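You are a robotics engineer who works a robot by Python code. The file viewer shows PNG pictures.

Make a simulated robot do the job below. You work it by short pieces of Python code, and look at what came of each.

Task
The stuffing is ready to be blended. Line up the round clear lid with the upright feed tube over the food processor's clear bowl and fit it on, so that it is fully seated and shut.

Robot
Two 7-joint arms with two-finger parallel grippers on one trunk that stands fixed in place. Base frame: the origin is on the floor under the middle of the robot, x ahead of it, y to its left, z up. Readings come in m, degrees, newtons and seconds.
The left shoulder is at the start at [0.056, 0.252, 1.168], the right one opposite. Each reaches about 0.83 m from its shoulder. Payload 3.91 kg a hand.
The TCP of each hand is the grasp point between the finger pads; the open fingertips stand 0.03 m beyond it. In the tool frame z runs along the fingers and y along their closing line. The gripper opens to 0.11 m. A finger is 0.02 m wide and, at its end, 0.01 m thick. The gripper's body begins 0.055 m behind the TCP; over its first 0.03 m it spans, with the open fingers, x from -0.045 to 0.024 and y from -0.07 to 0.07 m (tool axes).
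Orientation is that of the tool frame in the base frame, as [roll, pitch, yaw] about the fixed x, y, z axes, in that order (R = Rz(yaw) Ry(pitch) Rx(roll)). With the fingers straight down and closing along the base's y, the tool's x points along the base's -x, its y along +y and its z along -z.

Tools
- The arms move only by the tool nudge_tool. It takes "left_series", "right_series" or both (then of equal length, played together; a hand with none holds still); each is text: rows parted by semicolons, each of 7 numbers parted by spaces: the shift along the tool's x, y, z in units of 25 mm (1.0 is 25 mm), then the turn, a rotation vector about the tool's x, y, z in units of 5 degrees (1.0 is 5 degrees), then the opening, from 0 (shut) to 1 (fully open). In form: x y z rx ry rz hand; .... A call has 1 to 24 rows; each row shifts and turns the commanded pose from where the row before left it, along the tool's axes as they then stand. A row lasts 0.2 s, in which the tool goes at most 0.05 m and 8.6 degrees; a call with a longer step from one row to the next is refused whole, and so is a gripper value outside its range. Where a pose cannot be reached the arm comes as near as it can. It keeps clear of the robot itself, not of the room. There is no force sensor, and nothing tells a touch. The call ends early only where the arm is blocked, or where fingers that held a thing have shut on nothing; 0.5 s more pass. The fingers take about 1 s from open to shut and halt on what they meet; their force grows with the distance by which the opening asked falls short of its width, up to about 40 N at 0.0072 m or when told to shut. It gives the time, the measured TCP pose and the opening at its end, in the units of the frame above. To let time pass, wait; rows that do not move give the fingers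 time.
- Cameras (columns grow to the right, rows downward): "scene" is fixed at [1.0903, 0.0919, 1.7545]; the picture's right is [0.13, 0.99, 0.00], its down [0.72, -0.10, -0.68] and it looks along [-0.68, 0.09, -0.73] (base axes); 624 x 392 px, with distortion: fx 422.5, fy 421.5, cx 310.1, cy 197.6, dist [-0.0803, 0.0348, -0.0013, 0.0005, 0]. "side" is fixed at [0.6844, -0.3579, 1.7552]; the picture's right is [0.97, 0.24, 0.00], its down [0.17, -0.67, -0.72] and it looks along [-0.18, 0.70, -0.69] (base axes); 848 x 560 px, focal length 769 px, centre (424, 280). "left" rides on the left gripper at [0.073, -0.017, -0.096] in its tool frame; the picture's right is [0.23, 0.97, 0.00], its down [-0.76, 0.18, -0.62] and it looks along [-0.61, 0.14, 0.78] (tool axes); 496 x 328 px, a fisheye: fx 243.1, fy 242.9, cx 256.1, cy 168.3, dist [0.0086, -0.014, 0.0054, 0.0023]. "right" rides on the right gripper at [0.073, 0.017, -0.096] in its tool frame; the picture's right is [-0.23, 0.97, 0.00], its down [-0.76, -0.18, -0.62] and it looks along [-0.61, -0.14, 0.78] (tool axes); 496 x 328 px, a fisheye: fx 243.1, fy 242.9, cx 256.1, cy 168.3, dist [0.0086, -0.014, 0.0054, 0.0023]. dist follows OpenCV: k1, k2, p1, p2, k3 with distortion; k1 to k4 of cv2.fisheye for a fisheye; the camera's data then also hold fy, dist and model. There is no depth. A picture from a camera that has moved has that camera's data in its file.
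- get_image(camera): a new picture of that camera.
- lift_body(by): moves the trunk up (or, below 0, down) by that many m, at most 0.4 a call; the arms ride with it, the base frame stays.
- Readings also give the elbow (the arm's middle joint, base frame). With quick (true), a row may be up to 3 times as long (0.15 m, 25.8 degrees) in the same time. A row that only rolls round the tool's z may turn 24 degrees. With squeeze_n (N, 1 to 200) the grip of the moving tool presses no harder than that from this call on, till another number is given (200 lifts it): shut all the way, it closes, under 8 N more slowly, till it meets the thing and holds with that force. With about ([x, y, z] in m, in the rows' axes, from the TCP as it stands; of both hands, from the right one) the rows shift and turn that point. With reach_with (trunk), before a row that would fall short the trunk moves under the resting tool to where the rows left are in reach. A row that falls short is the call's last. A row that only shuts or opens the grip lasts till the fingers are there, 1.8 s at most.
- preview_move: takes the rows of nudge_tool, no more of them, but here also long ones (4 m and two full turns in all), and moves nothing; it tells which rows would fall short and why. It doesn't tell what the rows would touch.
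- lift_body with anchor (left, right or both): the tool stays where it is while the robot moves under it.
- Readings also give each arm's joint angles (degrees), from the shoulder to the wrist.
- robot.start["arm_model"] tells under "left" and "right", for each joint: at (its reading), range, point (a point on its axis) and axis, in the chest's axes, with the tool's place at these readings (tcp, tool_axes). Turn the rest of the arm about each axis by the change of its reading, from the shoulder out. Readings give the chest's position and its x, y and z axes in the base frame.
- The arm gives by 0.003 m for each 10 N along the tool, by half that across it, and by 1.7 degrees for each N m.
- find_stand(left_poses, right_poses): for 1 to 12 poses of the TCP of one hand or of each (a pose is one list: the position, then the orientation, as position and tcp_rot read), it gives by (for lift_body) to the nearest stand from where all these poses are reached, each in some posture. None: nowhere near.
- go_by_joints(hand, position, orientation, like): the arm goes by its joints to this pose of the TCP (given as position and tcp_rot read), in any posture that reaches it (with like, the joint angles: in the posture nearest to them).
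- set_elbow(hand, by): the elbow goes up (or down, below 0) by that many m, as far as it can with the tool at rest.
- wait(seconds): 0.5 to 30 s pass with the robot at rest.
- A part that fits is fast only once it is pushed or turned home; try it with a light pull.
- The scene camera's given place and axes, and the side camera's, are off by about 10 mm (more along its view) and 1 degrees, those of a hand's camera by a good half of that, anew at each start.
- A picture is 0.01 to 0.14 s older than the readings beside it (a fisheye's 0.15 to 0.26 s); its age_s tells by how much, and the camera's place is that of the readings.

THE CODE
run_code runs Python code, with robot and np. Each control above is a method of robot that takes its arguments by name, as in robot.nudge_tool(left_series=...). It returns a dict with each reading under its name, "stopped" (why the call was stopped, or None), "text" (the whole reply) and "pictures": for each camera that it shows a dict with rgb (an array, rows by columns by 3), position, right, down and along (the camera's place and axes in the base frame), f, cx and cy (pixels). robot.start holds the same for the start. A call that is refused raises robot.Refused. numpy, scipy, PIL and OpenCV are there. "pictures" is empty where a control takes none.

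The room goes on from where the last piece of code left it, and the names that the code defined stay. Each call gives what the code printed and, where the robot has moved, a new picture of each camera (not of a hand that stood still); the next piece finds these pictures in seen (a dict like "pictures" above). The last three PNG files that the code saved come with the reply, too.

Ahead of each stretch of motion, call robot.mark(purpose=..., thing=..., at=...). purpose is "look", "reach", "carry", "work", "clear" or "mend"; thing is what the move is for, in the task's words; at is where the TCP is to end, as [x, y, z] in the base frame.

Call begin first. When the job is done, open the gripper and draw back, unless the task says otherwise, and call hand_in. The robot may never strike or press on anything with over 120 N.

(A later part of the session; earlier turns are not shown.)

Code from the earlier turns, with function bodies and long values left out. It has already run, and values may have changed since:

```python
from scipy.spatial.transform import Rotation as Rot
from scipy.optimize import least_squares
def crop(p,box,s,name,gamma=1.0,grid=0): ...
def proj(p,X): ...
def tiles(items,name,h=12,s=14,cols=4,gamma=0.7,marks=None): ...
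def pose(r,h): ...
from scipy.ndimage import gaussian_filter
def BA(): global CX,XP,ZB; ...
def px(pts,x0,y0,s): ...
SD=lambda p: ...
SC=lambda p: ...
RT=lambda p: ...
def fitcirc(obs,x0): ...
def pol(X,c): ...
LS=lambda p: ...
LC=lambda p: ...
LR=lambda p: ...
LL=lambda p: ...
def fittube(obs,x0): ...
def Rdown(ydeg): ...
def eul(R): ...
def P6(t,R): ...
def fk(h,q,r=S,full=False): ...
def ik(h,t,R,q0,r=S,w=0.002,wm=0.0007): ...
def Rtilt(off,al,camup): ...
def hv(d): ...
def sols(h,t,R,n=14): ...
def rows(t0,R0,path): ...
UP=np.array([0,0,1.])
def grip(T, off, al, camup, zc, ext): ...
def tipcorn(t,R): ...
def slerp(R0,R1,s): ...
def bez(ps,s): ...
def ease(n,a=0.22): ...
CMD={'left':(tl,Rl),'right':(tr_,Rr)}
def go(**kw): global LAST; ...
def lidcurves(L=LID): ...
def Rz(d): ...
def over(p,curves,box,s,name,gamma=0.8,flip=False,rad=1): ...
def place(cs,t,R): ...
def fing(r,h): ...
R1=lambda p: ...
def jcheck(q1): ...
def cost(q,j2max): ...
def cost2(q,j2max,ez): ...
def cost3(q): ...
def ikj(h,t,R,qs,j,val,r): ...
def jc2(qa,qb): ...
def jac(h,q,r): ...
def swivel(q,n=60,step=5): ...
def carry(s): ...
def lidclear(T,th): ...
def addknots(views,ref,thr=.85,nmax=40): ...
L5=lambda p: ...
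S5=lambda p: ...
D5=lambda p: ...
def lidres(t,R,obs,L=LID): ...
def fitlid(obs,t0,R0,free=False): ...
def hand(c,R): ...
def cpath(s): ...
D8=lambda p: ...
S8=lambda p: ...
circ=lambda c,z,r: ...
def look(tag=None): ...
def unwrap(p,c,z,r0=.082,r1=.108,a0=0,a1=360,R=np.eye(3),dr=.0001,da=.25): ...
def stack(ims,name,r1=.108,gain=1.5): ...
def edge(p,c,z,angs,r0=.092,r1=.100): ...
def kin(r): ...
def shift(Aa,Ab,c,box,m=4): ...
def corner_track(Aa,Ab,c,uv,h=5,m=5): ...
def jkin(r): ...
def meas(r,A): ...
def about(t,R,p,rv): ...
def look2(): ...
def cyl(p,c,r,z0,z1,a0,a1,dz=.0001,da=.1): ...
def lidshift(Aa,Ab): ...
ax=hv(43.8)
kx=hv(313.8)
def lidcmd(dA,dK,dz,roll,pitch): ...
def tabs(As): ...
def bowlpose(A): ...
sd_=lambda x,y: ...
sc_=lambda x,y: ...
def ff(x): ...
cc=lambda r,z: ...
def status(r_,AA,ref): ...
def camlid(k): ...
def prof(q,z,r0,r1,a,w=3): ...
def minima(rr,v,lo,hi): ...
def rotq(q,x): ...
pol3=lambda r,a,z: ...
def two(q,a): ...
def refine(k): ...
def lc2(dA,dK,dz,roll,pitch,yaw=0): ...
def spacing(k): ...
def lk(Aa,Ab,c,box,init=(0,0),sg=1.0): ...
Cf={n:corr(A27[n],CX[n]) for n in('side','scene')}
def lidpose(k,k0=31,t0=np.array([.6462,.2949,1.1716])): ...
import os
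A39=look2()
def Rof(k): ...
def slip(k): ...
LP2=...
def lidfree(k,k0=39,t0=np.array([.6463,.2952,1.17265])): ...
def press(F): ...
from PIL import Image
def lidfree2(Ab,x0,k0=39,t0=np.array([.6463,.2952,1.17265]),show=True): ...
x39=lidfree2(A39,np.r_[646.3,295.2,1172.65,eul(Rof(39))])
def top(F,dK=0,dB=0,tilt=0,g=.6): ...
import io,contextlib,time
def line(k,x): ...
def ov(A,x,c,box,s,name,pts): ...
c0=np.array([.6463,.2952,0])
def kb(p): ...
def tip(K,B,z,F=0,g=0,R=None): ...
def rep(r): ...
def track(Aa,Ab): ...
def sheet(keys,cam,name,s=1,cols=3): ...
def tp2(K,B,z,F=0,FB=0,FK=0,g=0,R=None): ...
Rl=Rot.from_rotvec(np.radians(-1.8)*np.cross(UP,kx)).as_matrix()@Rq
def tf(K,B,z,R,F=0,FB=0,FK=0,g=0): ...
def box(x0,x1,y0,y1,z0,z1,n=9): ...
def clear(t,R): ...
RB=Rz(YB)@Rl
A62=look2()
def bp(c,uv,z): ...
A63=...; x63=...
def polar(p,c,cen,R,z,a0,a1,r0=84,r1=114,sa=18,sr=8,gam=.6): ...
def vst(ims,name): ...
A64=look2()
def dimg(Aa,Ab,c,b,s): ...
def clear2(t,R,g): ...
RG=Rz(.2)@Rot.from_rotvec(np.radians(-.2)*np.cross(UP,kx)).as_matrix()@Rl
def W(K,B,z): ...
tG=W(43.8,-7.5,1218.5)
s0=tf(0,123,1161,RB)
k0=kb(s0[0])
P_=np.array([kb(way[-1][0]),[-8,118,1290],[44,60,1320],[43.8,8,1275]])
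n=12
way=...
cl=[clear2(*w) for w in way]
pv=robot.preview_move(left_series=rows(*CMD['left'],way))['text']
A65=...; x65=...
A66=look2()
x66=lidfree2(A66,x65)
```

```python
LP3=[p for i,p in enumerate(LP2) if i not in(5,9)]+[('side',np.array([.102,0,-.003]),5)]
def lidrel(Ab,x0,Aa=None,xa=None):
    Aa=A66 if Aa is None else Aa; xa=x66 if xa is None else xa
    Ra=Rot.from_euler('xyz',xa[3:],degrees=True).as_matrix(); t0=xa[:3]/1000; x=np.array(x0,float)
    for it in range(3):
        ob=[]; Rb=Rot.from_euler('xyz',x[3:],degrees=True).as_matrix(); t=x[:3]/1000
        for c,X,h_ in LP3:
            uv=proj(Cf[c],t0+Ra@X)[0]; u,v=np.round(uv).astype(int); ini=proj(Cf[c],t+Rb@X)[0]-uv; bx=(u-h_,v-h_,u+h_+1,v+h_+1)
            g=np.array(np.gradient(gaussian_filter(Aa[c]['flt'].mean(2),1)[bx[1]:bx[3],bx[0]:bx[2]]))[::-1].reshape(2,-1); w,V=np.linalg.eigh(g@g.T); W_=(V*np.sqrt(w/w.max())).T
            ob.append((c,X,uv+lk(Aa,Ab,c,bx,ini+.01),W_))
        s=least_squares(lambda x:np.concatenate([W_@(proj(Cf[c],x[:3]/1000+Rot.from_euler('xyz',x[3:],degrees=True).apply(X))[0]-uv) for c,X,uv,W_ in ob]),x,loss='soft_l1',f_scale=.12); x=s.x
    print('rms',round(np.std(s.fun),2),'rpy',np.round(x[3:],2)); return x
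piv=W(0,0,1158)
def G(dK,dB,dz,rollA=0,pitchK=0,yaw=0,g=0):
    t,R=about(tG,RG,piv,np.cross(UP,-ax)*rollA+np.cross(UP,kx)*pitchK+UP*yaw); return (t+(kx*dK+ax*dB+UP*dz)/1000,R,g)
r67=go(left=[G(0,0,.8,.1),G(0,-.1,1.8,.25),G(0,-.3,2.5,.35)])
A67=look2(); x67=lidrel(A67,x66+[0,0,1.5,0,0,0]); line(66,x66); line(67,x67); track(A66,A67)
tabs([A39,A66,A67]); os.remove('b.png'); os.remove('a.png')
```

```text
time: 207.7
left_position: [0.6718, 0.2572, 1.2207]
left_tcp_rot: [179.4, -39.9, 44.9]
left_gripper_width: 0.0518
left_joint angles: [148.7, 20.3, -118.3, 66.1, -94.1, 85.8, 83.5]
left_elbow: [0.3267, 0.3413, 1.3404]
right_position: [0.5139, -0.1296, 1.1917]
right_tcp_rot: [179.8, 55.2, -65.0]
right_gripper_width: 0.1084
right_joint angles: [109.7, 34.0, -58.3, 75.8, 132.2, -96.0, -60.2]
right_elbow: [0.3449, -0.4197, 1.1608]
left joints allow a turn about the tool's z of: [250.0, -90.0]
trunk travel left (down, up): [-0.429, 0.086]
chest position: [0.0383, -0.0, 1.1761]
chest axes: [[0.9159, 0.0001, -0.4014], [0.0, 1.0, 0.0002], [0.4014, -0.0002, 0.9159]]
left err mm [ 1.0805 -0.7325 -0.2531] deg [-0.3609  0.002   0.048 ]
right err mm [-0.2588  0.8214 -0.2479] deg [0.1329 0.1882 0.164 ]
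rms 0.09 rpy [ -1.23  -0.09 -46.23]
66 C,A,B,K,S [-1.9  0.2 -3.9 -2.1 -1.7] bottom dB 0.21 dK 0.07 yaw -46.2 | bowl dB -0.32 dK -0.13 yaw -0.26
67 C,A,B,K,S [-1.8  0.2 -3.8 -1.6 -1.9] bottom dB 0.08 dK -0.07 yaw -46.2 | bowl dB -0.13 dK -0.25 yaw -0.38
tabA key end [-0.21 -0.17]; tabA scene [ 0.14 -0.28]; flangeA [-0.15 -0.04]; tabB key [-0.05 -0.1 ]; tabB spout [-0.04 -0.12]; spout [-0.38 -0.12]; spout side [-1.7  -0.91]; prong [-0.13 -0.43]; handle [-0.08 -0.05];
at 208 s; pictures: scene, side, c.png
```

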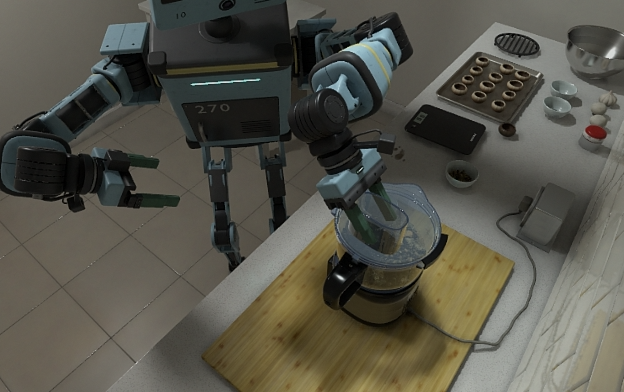

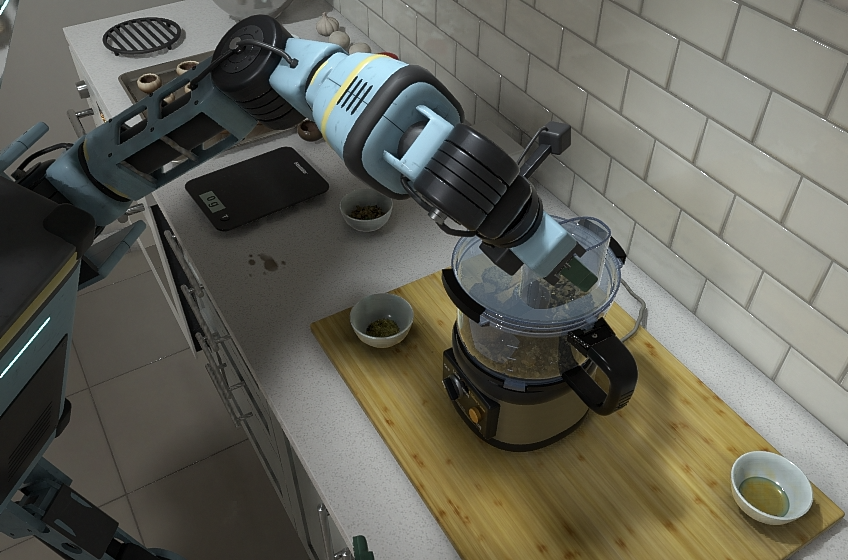

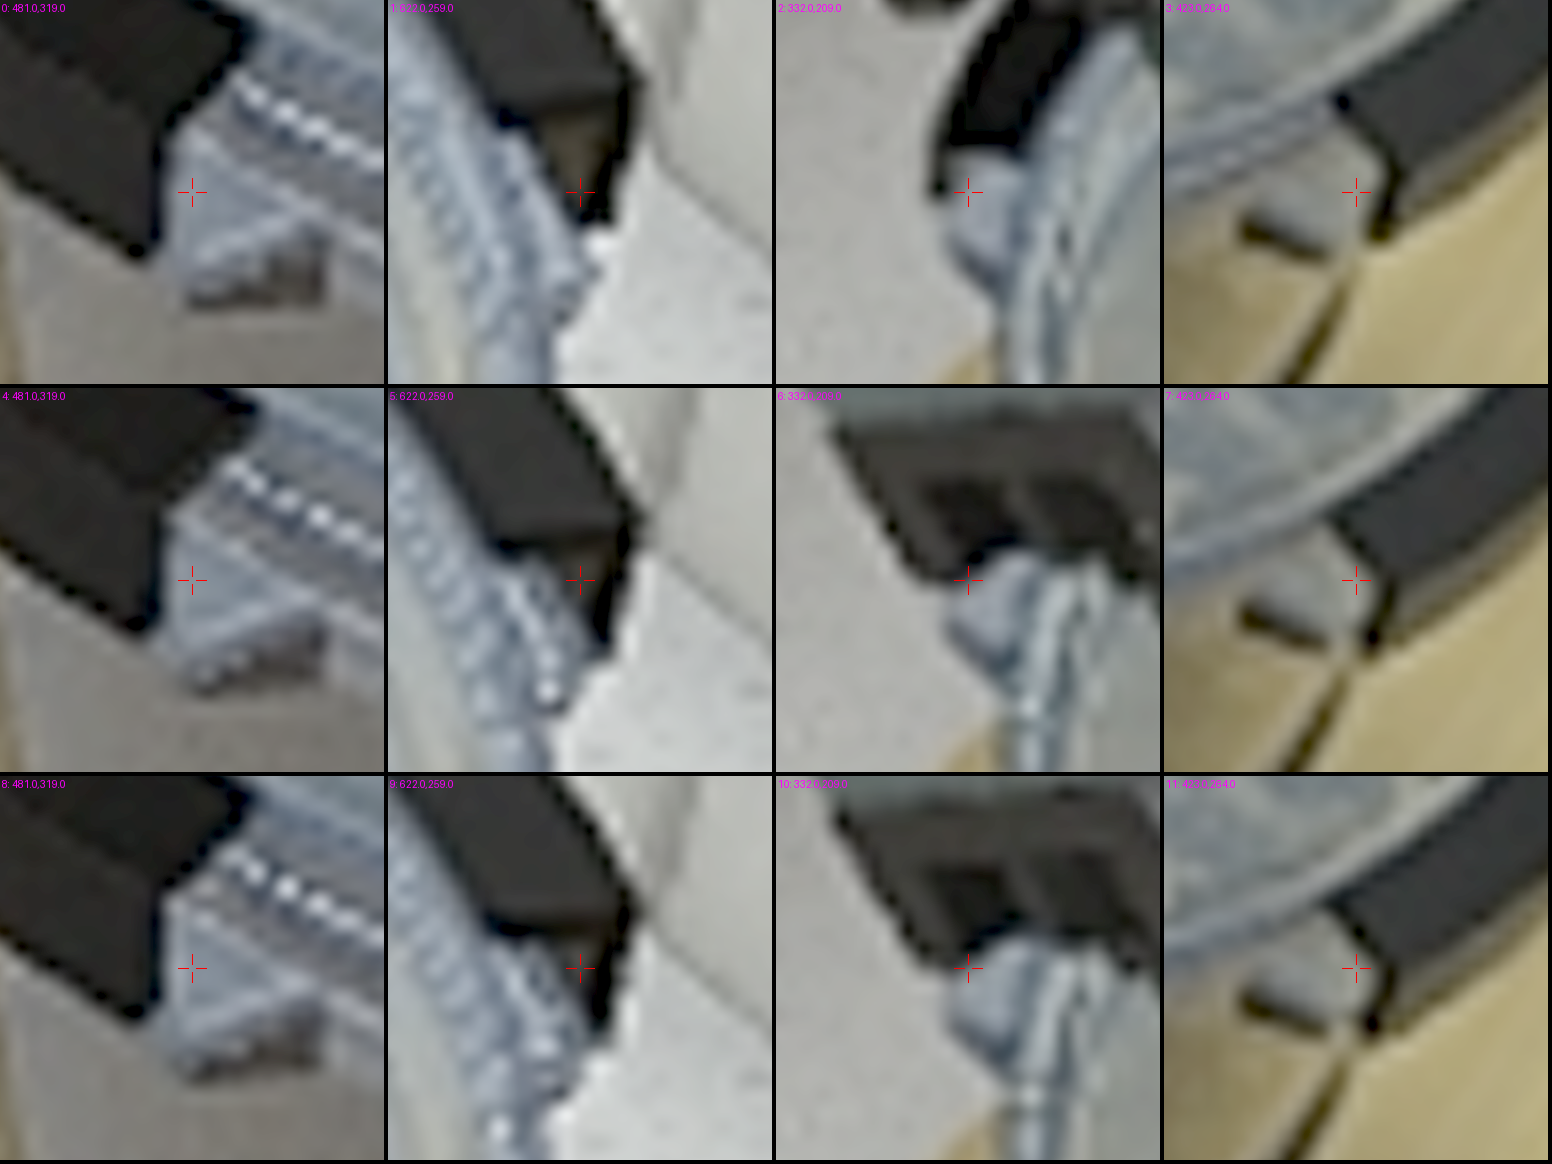

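```python
r68=go(left=[G(0,-.3,3.5,.4,.2),G(0,-.3,4.6,.45,.4)])
A68=look2(); x68=lidrel(A68,x67+[0,0,1,0,0,0]); line(66,x66); line(68,x68); track(A66,A68)
tabs([A39,A66,A68]); os.remove('b.png'); os.remove('a.png')
```

```text
time: 208.1
left_position: [0.6722, 0.2573, 1.2205]
left_tcp_rot: [179.5, -39.7, 44.8]
left_gripper_width: 0.0518
left_joint angles: [148.6, 20.2, -118.2, 65.7, -94.0, 85.8, 83.3]
left_elbow: [0.3284, 0.3439, 1.3387]
right_position: [0.5137, -0.1294, 1.1916]
right_tcp_rot: [179.8, 55.2, -65.0]
right_gripper_width: 0.1084
right_joint angles: [109.7, 34.0, -58.3, 75.8, 132.2, -96.0, -60.2]
right_elbow: [0.3449, -0.4197, 1.1608]
left joints allow a turn about the tool's z of: [250.0, -90.0]
trunk travel left (down, up): [-0.429, 0.086]
chest position: [0.0381, 0.0002, 1.176]
chest axes: [[0.9159, 0.0, -0.4015], [0.0, 1.0, 0.0], [0.4015, 0.0, 0.9159]]
left err mm [ 1.2643 -0.2564 -2.232 ] deg [-0.8053 -0.0066  0.0128]
right err mm [-0.4588  1.0214 -0.3479] deg [0.1329 0.1882 0.164 ]
rms 0.08 rpy [ -1.28  -0.02 -46.2 ]
66 C,A,B,K,S [-1.9  0.2 -3.9 -2.1 -1.7] bottom dB 0.21 dK 0.07 yaw -46.2 | bowl dB -0.32 dK -0.13 yaw -0.26
68 C,A,B,K,S [-1.8  0.4 -3.9 -1.7 -1.8] bottom dB 0.14 dK -0.01 yaw -46.2 | bowl dB -0.31 dK -0.18 yaw -0.26
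tabA key end [-0.07 -0.2 ]; tabA scene [ 0.18 -0.23]; flangeA [-0.01 -0.04]; tabB key [-0.02 -0.07]; tabB spout [ 0.02 -0.07]; spout [-0.43 -0.12]; spout side [-0.98 -0.83]; prong [-0.07 -0.29]; handle [-0.02 -0.  ];
at 208 s; pictures: scene, side, c.png
```

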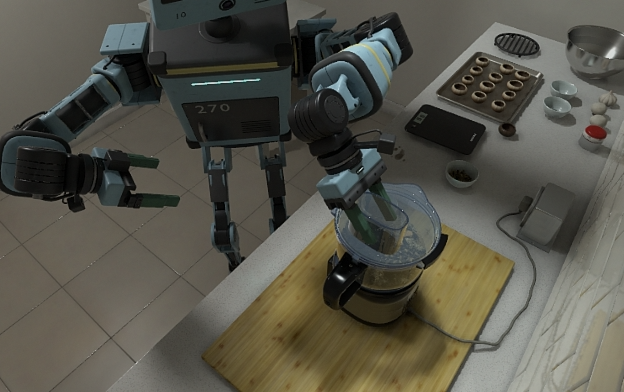

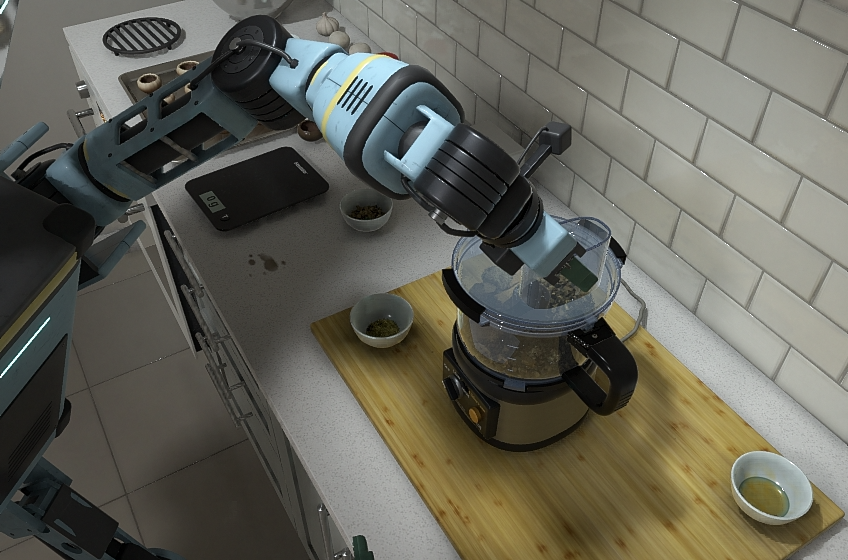

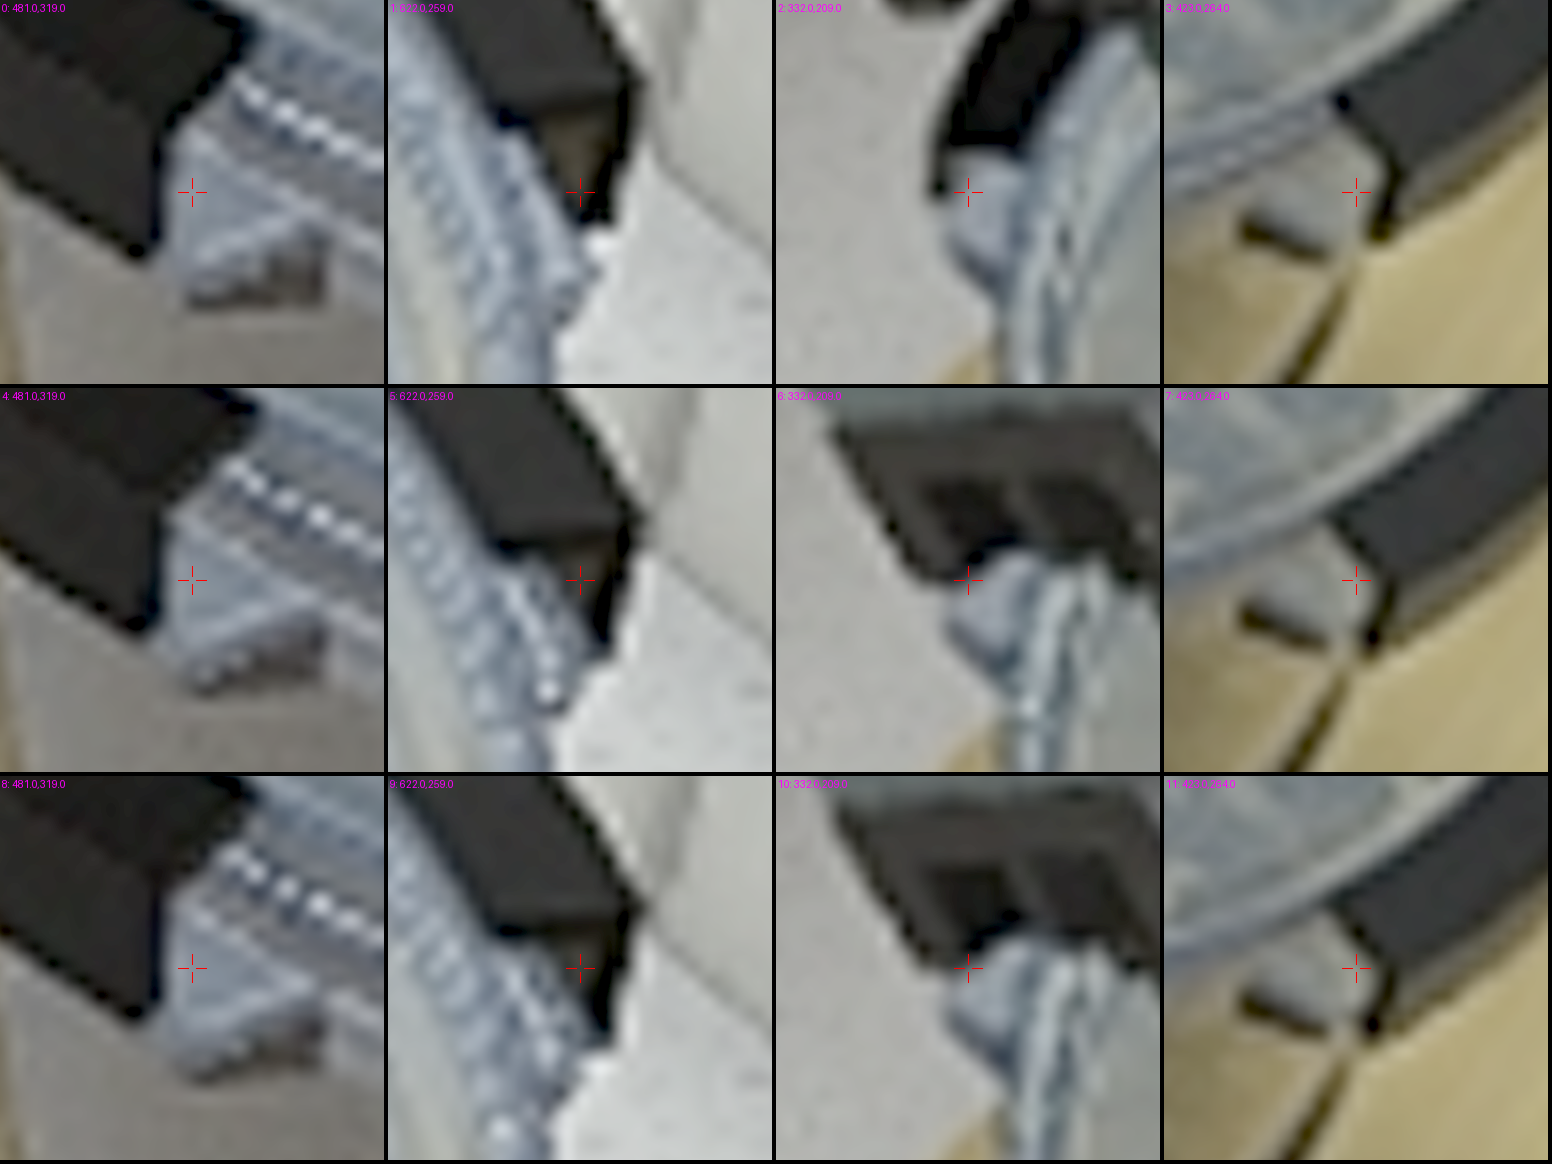

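```python
r69=robot.wait(seconds=1); print(r69['text'][:330]); t,R=pose(r69,'left'); print(kb(t),kb(CMD['left'][0]))
A69=look2(); x69=lidrel(A69,x68+[0,0,.5,0,0,0]); line(66,x66); line(69,x69); track(A66,A69)
tabs([A39,A66,A69]); os.remove('b.png'); os.remove('a.png')
```

```text
time: 209.1
left_position: [0.6722, 0.2573, 1.2206]
left_tcp_rot: [179.4, -39.7, 44.8]
left_gripper_width: 0.0518
left_joint angles: [148.6, 20.2, -118.2, 65.8, -94.0, 85.8, 83.3]
left_elbow: [0.3284, 0.3439, 1.3387]
right_position: [0.5137, -0.1292, 1.1918]
right_tcp_rot: [179.8, 55.2, -64.9]
right_gripper_width: 0.1084
right_j
[  45.3   -7.5 1220.6] [  44.2   -8.3 1222.7]
rms 0.08 rpy [ -1.28  -0.03 -46.2 ]
66 C,A,B,K,S [-1.9  0.2 -3.9 -2.1 -1.7] bottom dB 0.21 dK 0.07 yaw -46.2 | bowl dB -0.32 dK -0.13 yaw -0.26
69 C,A,B,K,S [-1.7  0.4 -3.9 -1.7 -1.8] bottom dB 0.14 dK 0.02 yaw -46.2 | bowl dB -0.38 dK -0.21 yaw -0.20
tabA key end [-0.08 -0.21]; tabA scene [ 0.23 -0.31]; flangeA [-0.01 -0.05]; tabB key [-0.03 -0.06]; tabB spout [ 0.02 -0.08]; spout [-0.42 -0.08]; spout side [-0.92 -0.99]; prong [ 0.02 -0.31]; handle [-0.01 -0.01];
at 209 s; pictures: scene, side, c.png
```

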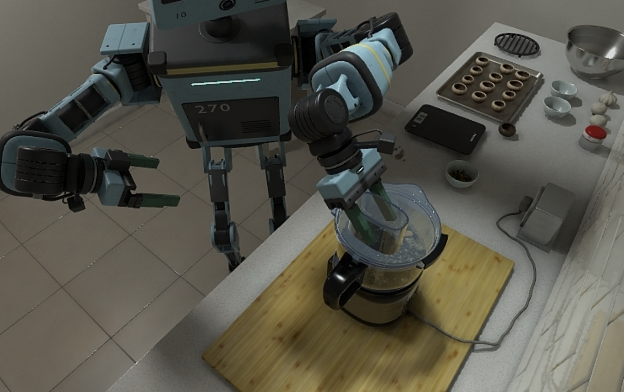

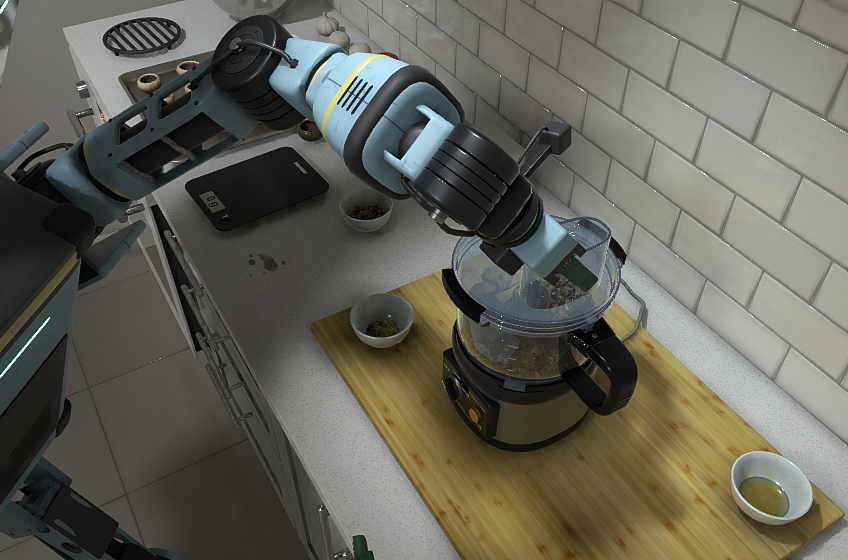

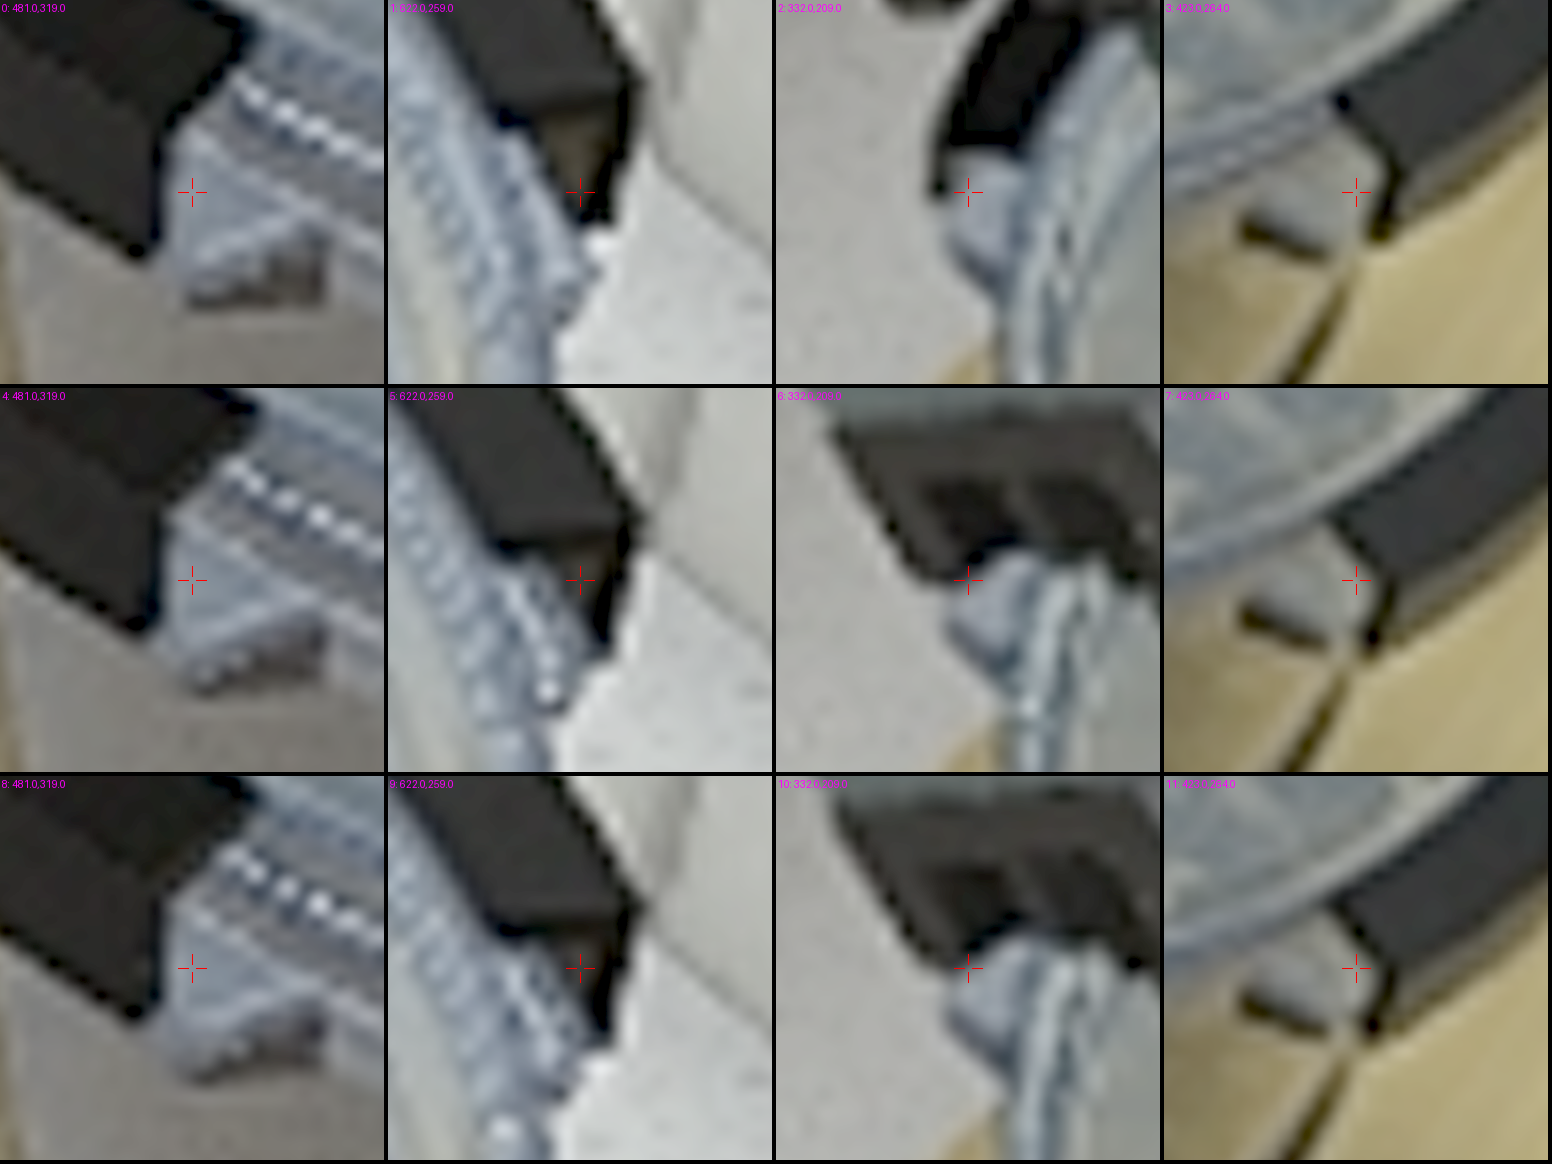

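```python
r70=go(left=[G(.5,-.1,4.8,.5,.3),G(.9,.1,5.6,.6,.2),G(1.,.1,6.5,.7,.1),G(1.,.1,6.5,.7,.1)]); t,R=pose(r70,'left'); print(kb(t),kb(CMD['left'][0]))
A70=look2(); x70=lidrel(A70,x69+[0,0,kb(t)[2]-1220.6,0,0,0]); line(66,x66); line(70,x70); track(A66,A70)
tabs([A39,A66,A70]); os.remove('b.png'); os.remove('a.png')
```

```text
time: 210.0
left_position: [0.6724, 0.2576, 1.2221]
left_tcp_rot: [179.3, -40.0, 44.8]
left_gripper_width: 0.0518
left_joint angles: [149.5, 19.8, -119.6, 65.8, -93.0, 85.1, 83.3]
left_elbow: [0.3273, 0.3379, 1.3425]
right_position: [0.5134, -0.1293, 1.1918]
right_tcp_rot: [179.8, 55.2, -64.9]
right_gripper_width: 0.1084
right_joint angles: [109.7, 34.0, -58.3, 75.8, 132.2, -96.0, -60.2]
right_elbow: [0.3449, -0.4197, 1.1608]
left joints allow a turn about the tool's z of: [250.0, -90.0]
trunk travel left (down, up): [-0.429, 0.086]
chest position: [0.0378, 0.0003, 1.1761]
chest axes: [[0.916, 0.0, -0.4011], [0.0, 1.0, 0.0], [0.4011, 0.0, 0.916]]
left err mm [ 0.8928  0.4437 -2.7273] deg [-0.659   0.0613 -0.1178]
right err mm [-0.7588  1.1214 -0.1479] deg [0.1327 0.1883 0.264 ]
[  45.2   -7.2 1222.1] [  44.9   -8.1 1224.8]
rms 0.24 rpy [ -1.     0.02 -46.22]
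66 C,A,B,K,S [-1.9  0.2 -3.9 -2.1 -1.7] bottom dB 0.21 dK 0.07 yaw -46.2 | bowl dB -0.32 dK -0.13 yaw -0.26
70 C,A,B,K,S [ 1.1  2.7 -0.6  1.1  1.1] bottom dB 0.30 dK 0.01 yaw -46.2 | bowl dB -0.35 dK -0.20 yaw -0.25
tabA key end [-0.24 -1.97]; tabA scene [ 0.21 -1.44]; flangeA [-0.03 -0.02]; tabB key [ 0.31 -1.14]; tabB spout [ 0.53 -1.1 ]; spout [ 0.77 -1.03]; spout side [-1.92 -2.85]; prong [ 0.46 -2.07]; handle [-0.03 -0.  ];
at 212 s; pictures: scene, side, c.png
```

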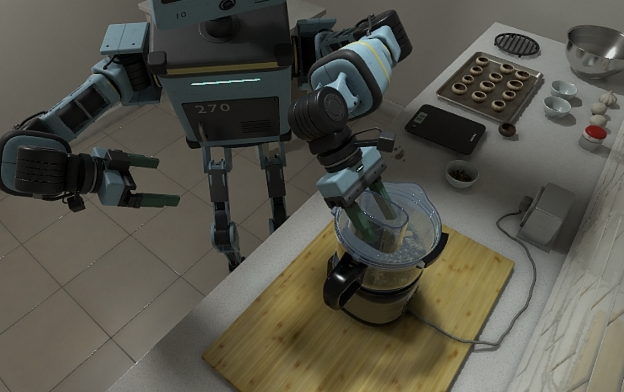

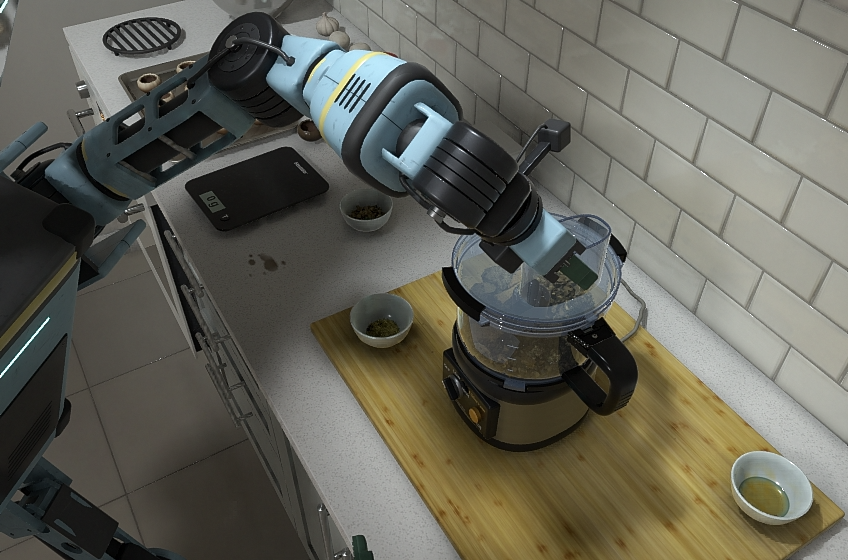

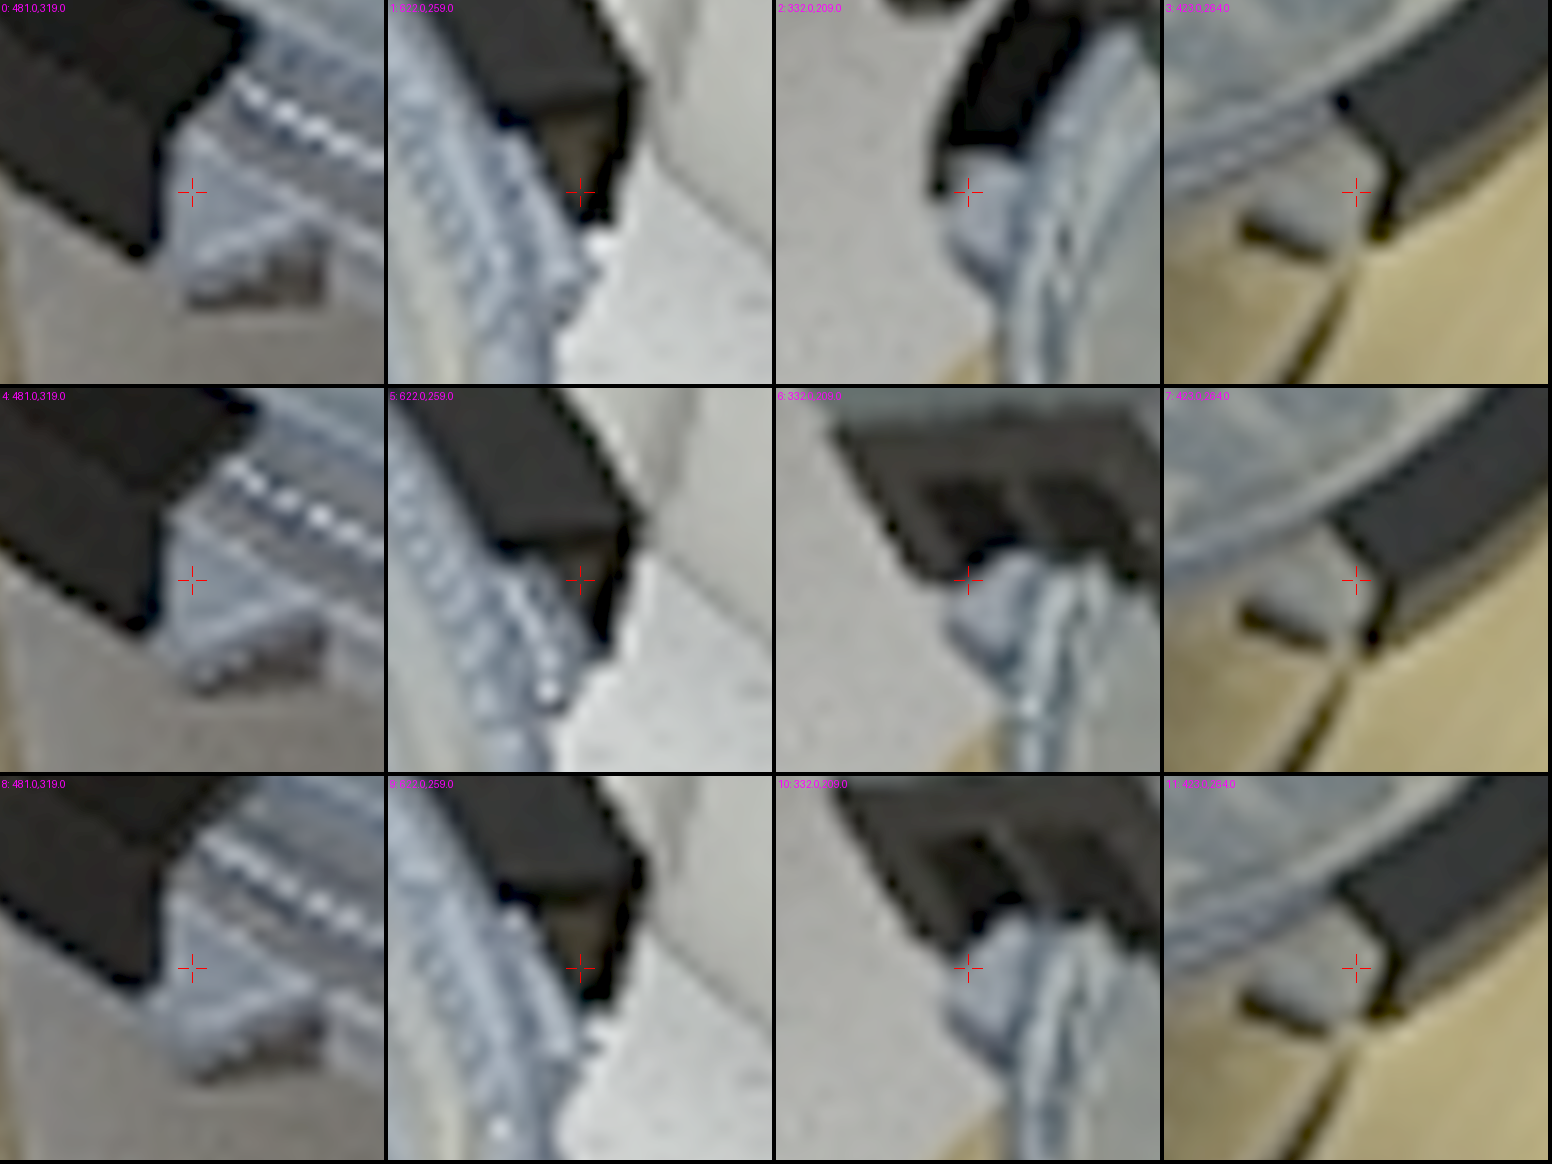

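```python
r71=go(left=[G(1.,.1,6.7,1.2,.1),G(1.,0,6.9,1.8,.1),G(.6,-.25,6.9,1.85,.15),G(-.1,-.3,6.9,1.85,.2),G(-.6,-.3,6.9,1.85,.25),G(-.6,-.3,6.9,1.85,.25)]); t,R=pose(r71,'left'); print(kb(t),kb(CMD['left'][0]))
A71=look2(); x71=lidrel(A71,x70+[0,0,.4,.8,0,0]); line(70,x70); line(71,x71); track(A70,A71)
x71b=lidfree2(A71,x71); line('71 vs 39',x71b) if False else None
tabs([A39,A70,A71]); os.remove('b.png'); os.remove('a.png')
```

```text
time: 215.7
left_position: [0.671, 0.2561, 1.2236]
left_tcp_rot: [179.8, -41.5, 44.5]
left_gripper_width: 0.0518
left_joint angles: [150.0, 19.8, -120.1, 67.3, -94.2, 85.1, 84.5]
left_elbow: [0.3219, 0.3415, 1.3457]
right_position: [0.5135, -0.1294, 1.1917]
right_tcp_rot: [179.8, 55.2, -64.9]
right_gripper_width: 0.1084
right_joint angles: [109.7, 34.0, -58.3, 75.8, 132.2, -96.0, -60.3]
right_elbow: [0.3449, -0.4197, 1.1608]
left joints allow a turn about the tool's z of: [250.0, -90.0]
trunk travel left (down, up): [-0.429, 0.086]
chest position: [0.0378, 0.0002, 1.176]
chest axes: [[0.916, 0.0, -0.4011], [0.0, 1.0, 0.0001], [0.4011, -0.0001, 0.916]]
left err mm [ 1.6518 -0.9844 -1.3347] deg [-0.2381 -0.0114 -0.0968]
right err mm [-0.6588  1.0214 -0.2479] deg [0.1327 0.1883 0.264 ]
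[  45.3   -9.2 1223.6] [  43.5   -9.7 1224.9]
rms 0.19 rpy [  0.53   0.24 -46.24]
70 C,A,B,K,S [ 1.1  2.7 -0.6  1.1  1.1] bottom dB 0.30 dK 0.01 yaw -46.2 | bowl dB -0.35 dK -0.20 yaw -0.25
71 C,A,B,K,S [2.2 1.3 3.1 1.8 2.6] bottom dB 0.04 dK -0.72 yaw -46.2 | bowl dB -0.34 dK -0.22 yaw -0.26
tabA key end [-0.76  0.59]; tabA scene [-0.55 -0.25]; flangeA [ 0.03 -0.04]; tabB key [ 0.32 -1.49]; tabB spout [ 0.42 -1.82]; spout [-0.52 -1.07]; spout side [ 0.46 -4.3 ]; prong [-0.23 -0.33]; handle [-0.05  0.01]; 
z 1174.4 dB 0.17 dK -1.12 rpy [  0.56   0.13 -46.29] rms 1.57 | down toward K 0.13 toward B -0.56
[ 0.02 -0.    0.21 -0.26  0.02  0.07 -0.03  0.07  0.    0.05  1.47 -5.12 -0.13 -0.08  0.26  0.08 -0.03 -0.18 -1.34 -6.34  0.1   0.34  0.03  0.12  0.   -0.
 -0.  ]
at 217 s; pictures: scene, side, c.png
```

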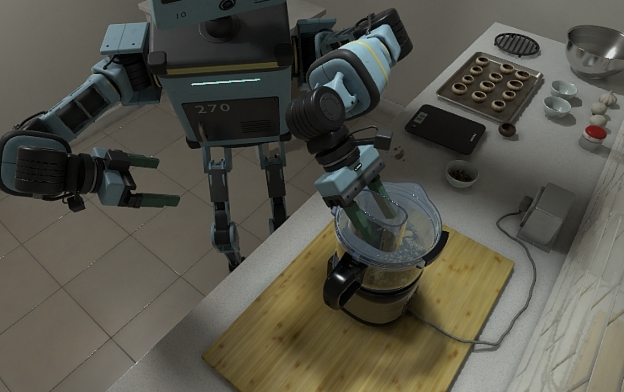

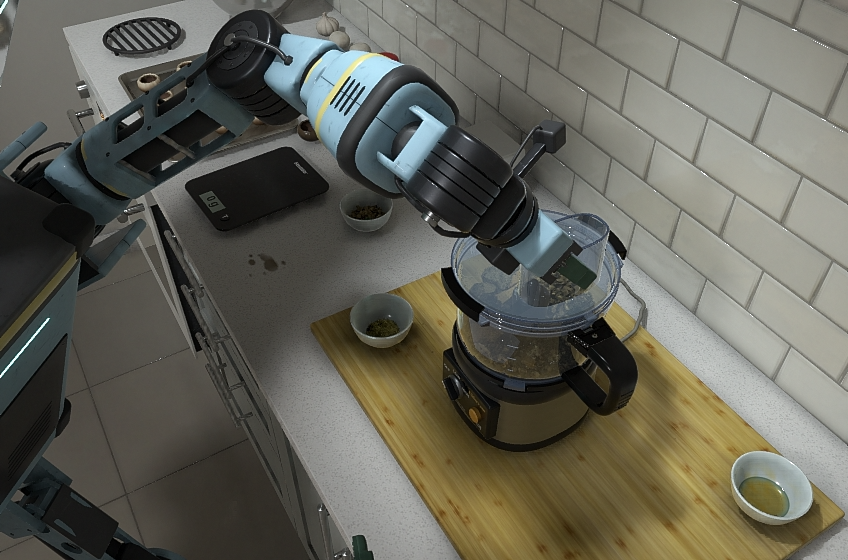

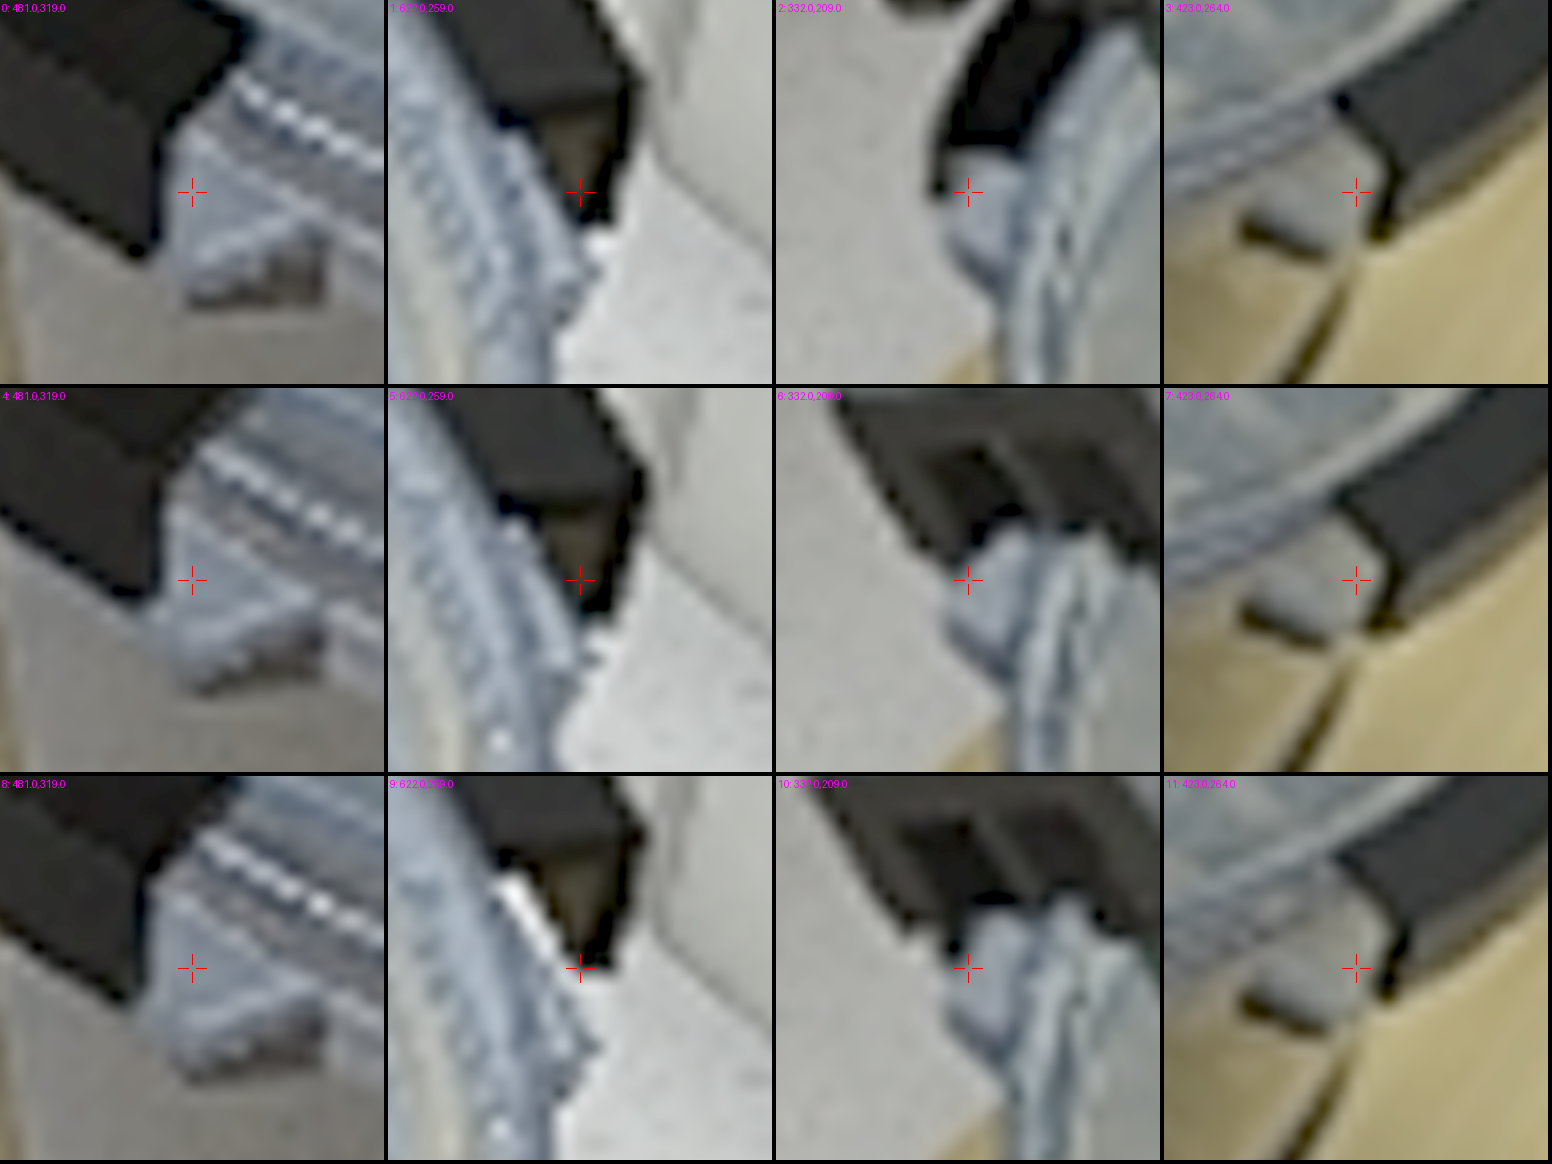

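```python
def step(k,wy,kp,dx=None,img=True):
    g=globals()
    with contextlib.redirect_stdout(io.StringIO()): r=go(left=wy)
    g['r%d'%k]=r; t,R=pose(r,'left'); print(r['text'].split('\n')[0],r['stopped'],'tcp',kb(t),'cmd',kb(CMD['left'][0]),'rot err',np.round(np.degrees(Rot.from_matrix(R@CMD['left'][1].T).as_rotvec()),2),'w',r['left_gripper_width'])
    A=look2(); g['A%d'%k]=A
    tq,Rq_=pose(g['r%d'%kp],'left'); xp=g['x%d'%kp]; Q=R@Rq_.T
    x0=np.r_[(t+Q@(xp[:3]/1000-tq))*1000,eul(Q@Rot.from_euler('xyz',xp[3:],degrees=True).as_matrix())]
    x=lidrel(A,x0); g['x%d'%k]=x; line(kp,xp); line(k,x)
    print('against A39:',end=' '); line(k,lidrel(A,x,A39,x39))
    tabs([A39,g['A%d'%kp],A]); os.remove('b.png'); os.remove('a.png')
step(72,[G(-.6,-.3,5.8,1.7,.2),G(-.6,-.3,4.5,1.5,.15),G(-.6,-.3,3.5,1.35,.1),G(-.6,-.3,3.5,1.35,.1)],71)
```

```text
time: 221.0 None tcp [  45.4   -9.6 1222.1] cmd [  43.3   -9.2 1221.7] rot err [ 0.02 -0.18 -0.36] w 0.0518
rms 0.13 rpy [  0.1    0.39 -46.42]
71 C,A,B,K,S [2.2 1.3 3.1 1.8 2.6] bottom dB 0.04 dK -0.72 yaw -46.2 | bowl dB -0.34 dK -0.22 yaw -0.26
72 C,A,B,K,S [ 0.2  0.1  0.4 -0.4  0.9] bottom dB -0.11 dK -0.96 yaw -46.4 | bowl dB -0.42 dK -0.34 yaw -0.25
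against A39: rms 0.08 rpy [  0.18   0.34 -46.46]
72 C,A,B,K,S [-0.1 -0.4  0.2 -0.7  0.4] bottom dB 0.17 dK -1.30 yaw -46.5 | bowl dB -0.42 dK -0.34 yaw -0.25
at 221 s; pictures: scene, side, c.png
```

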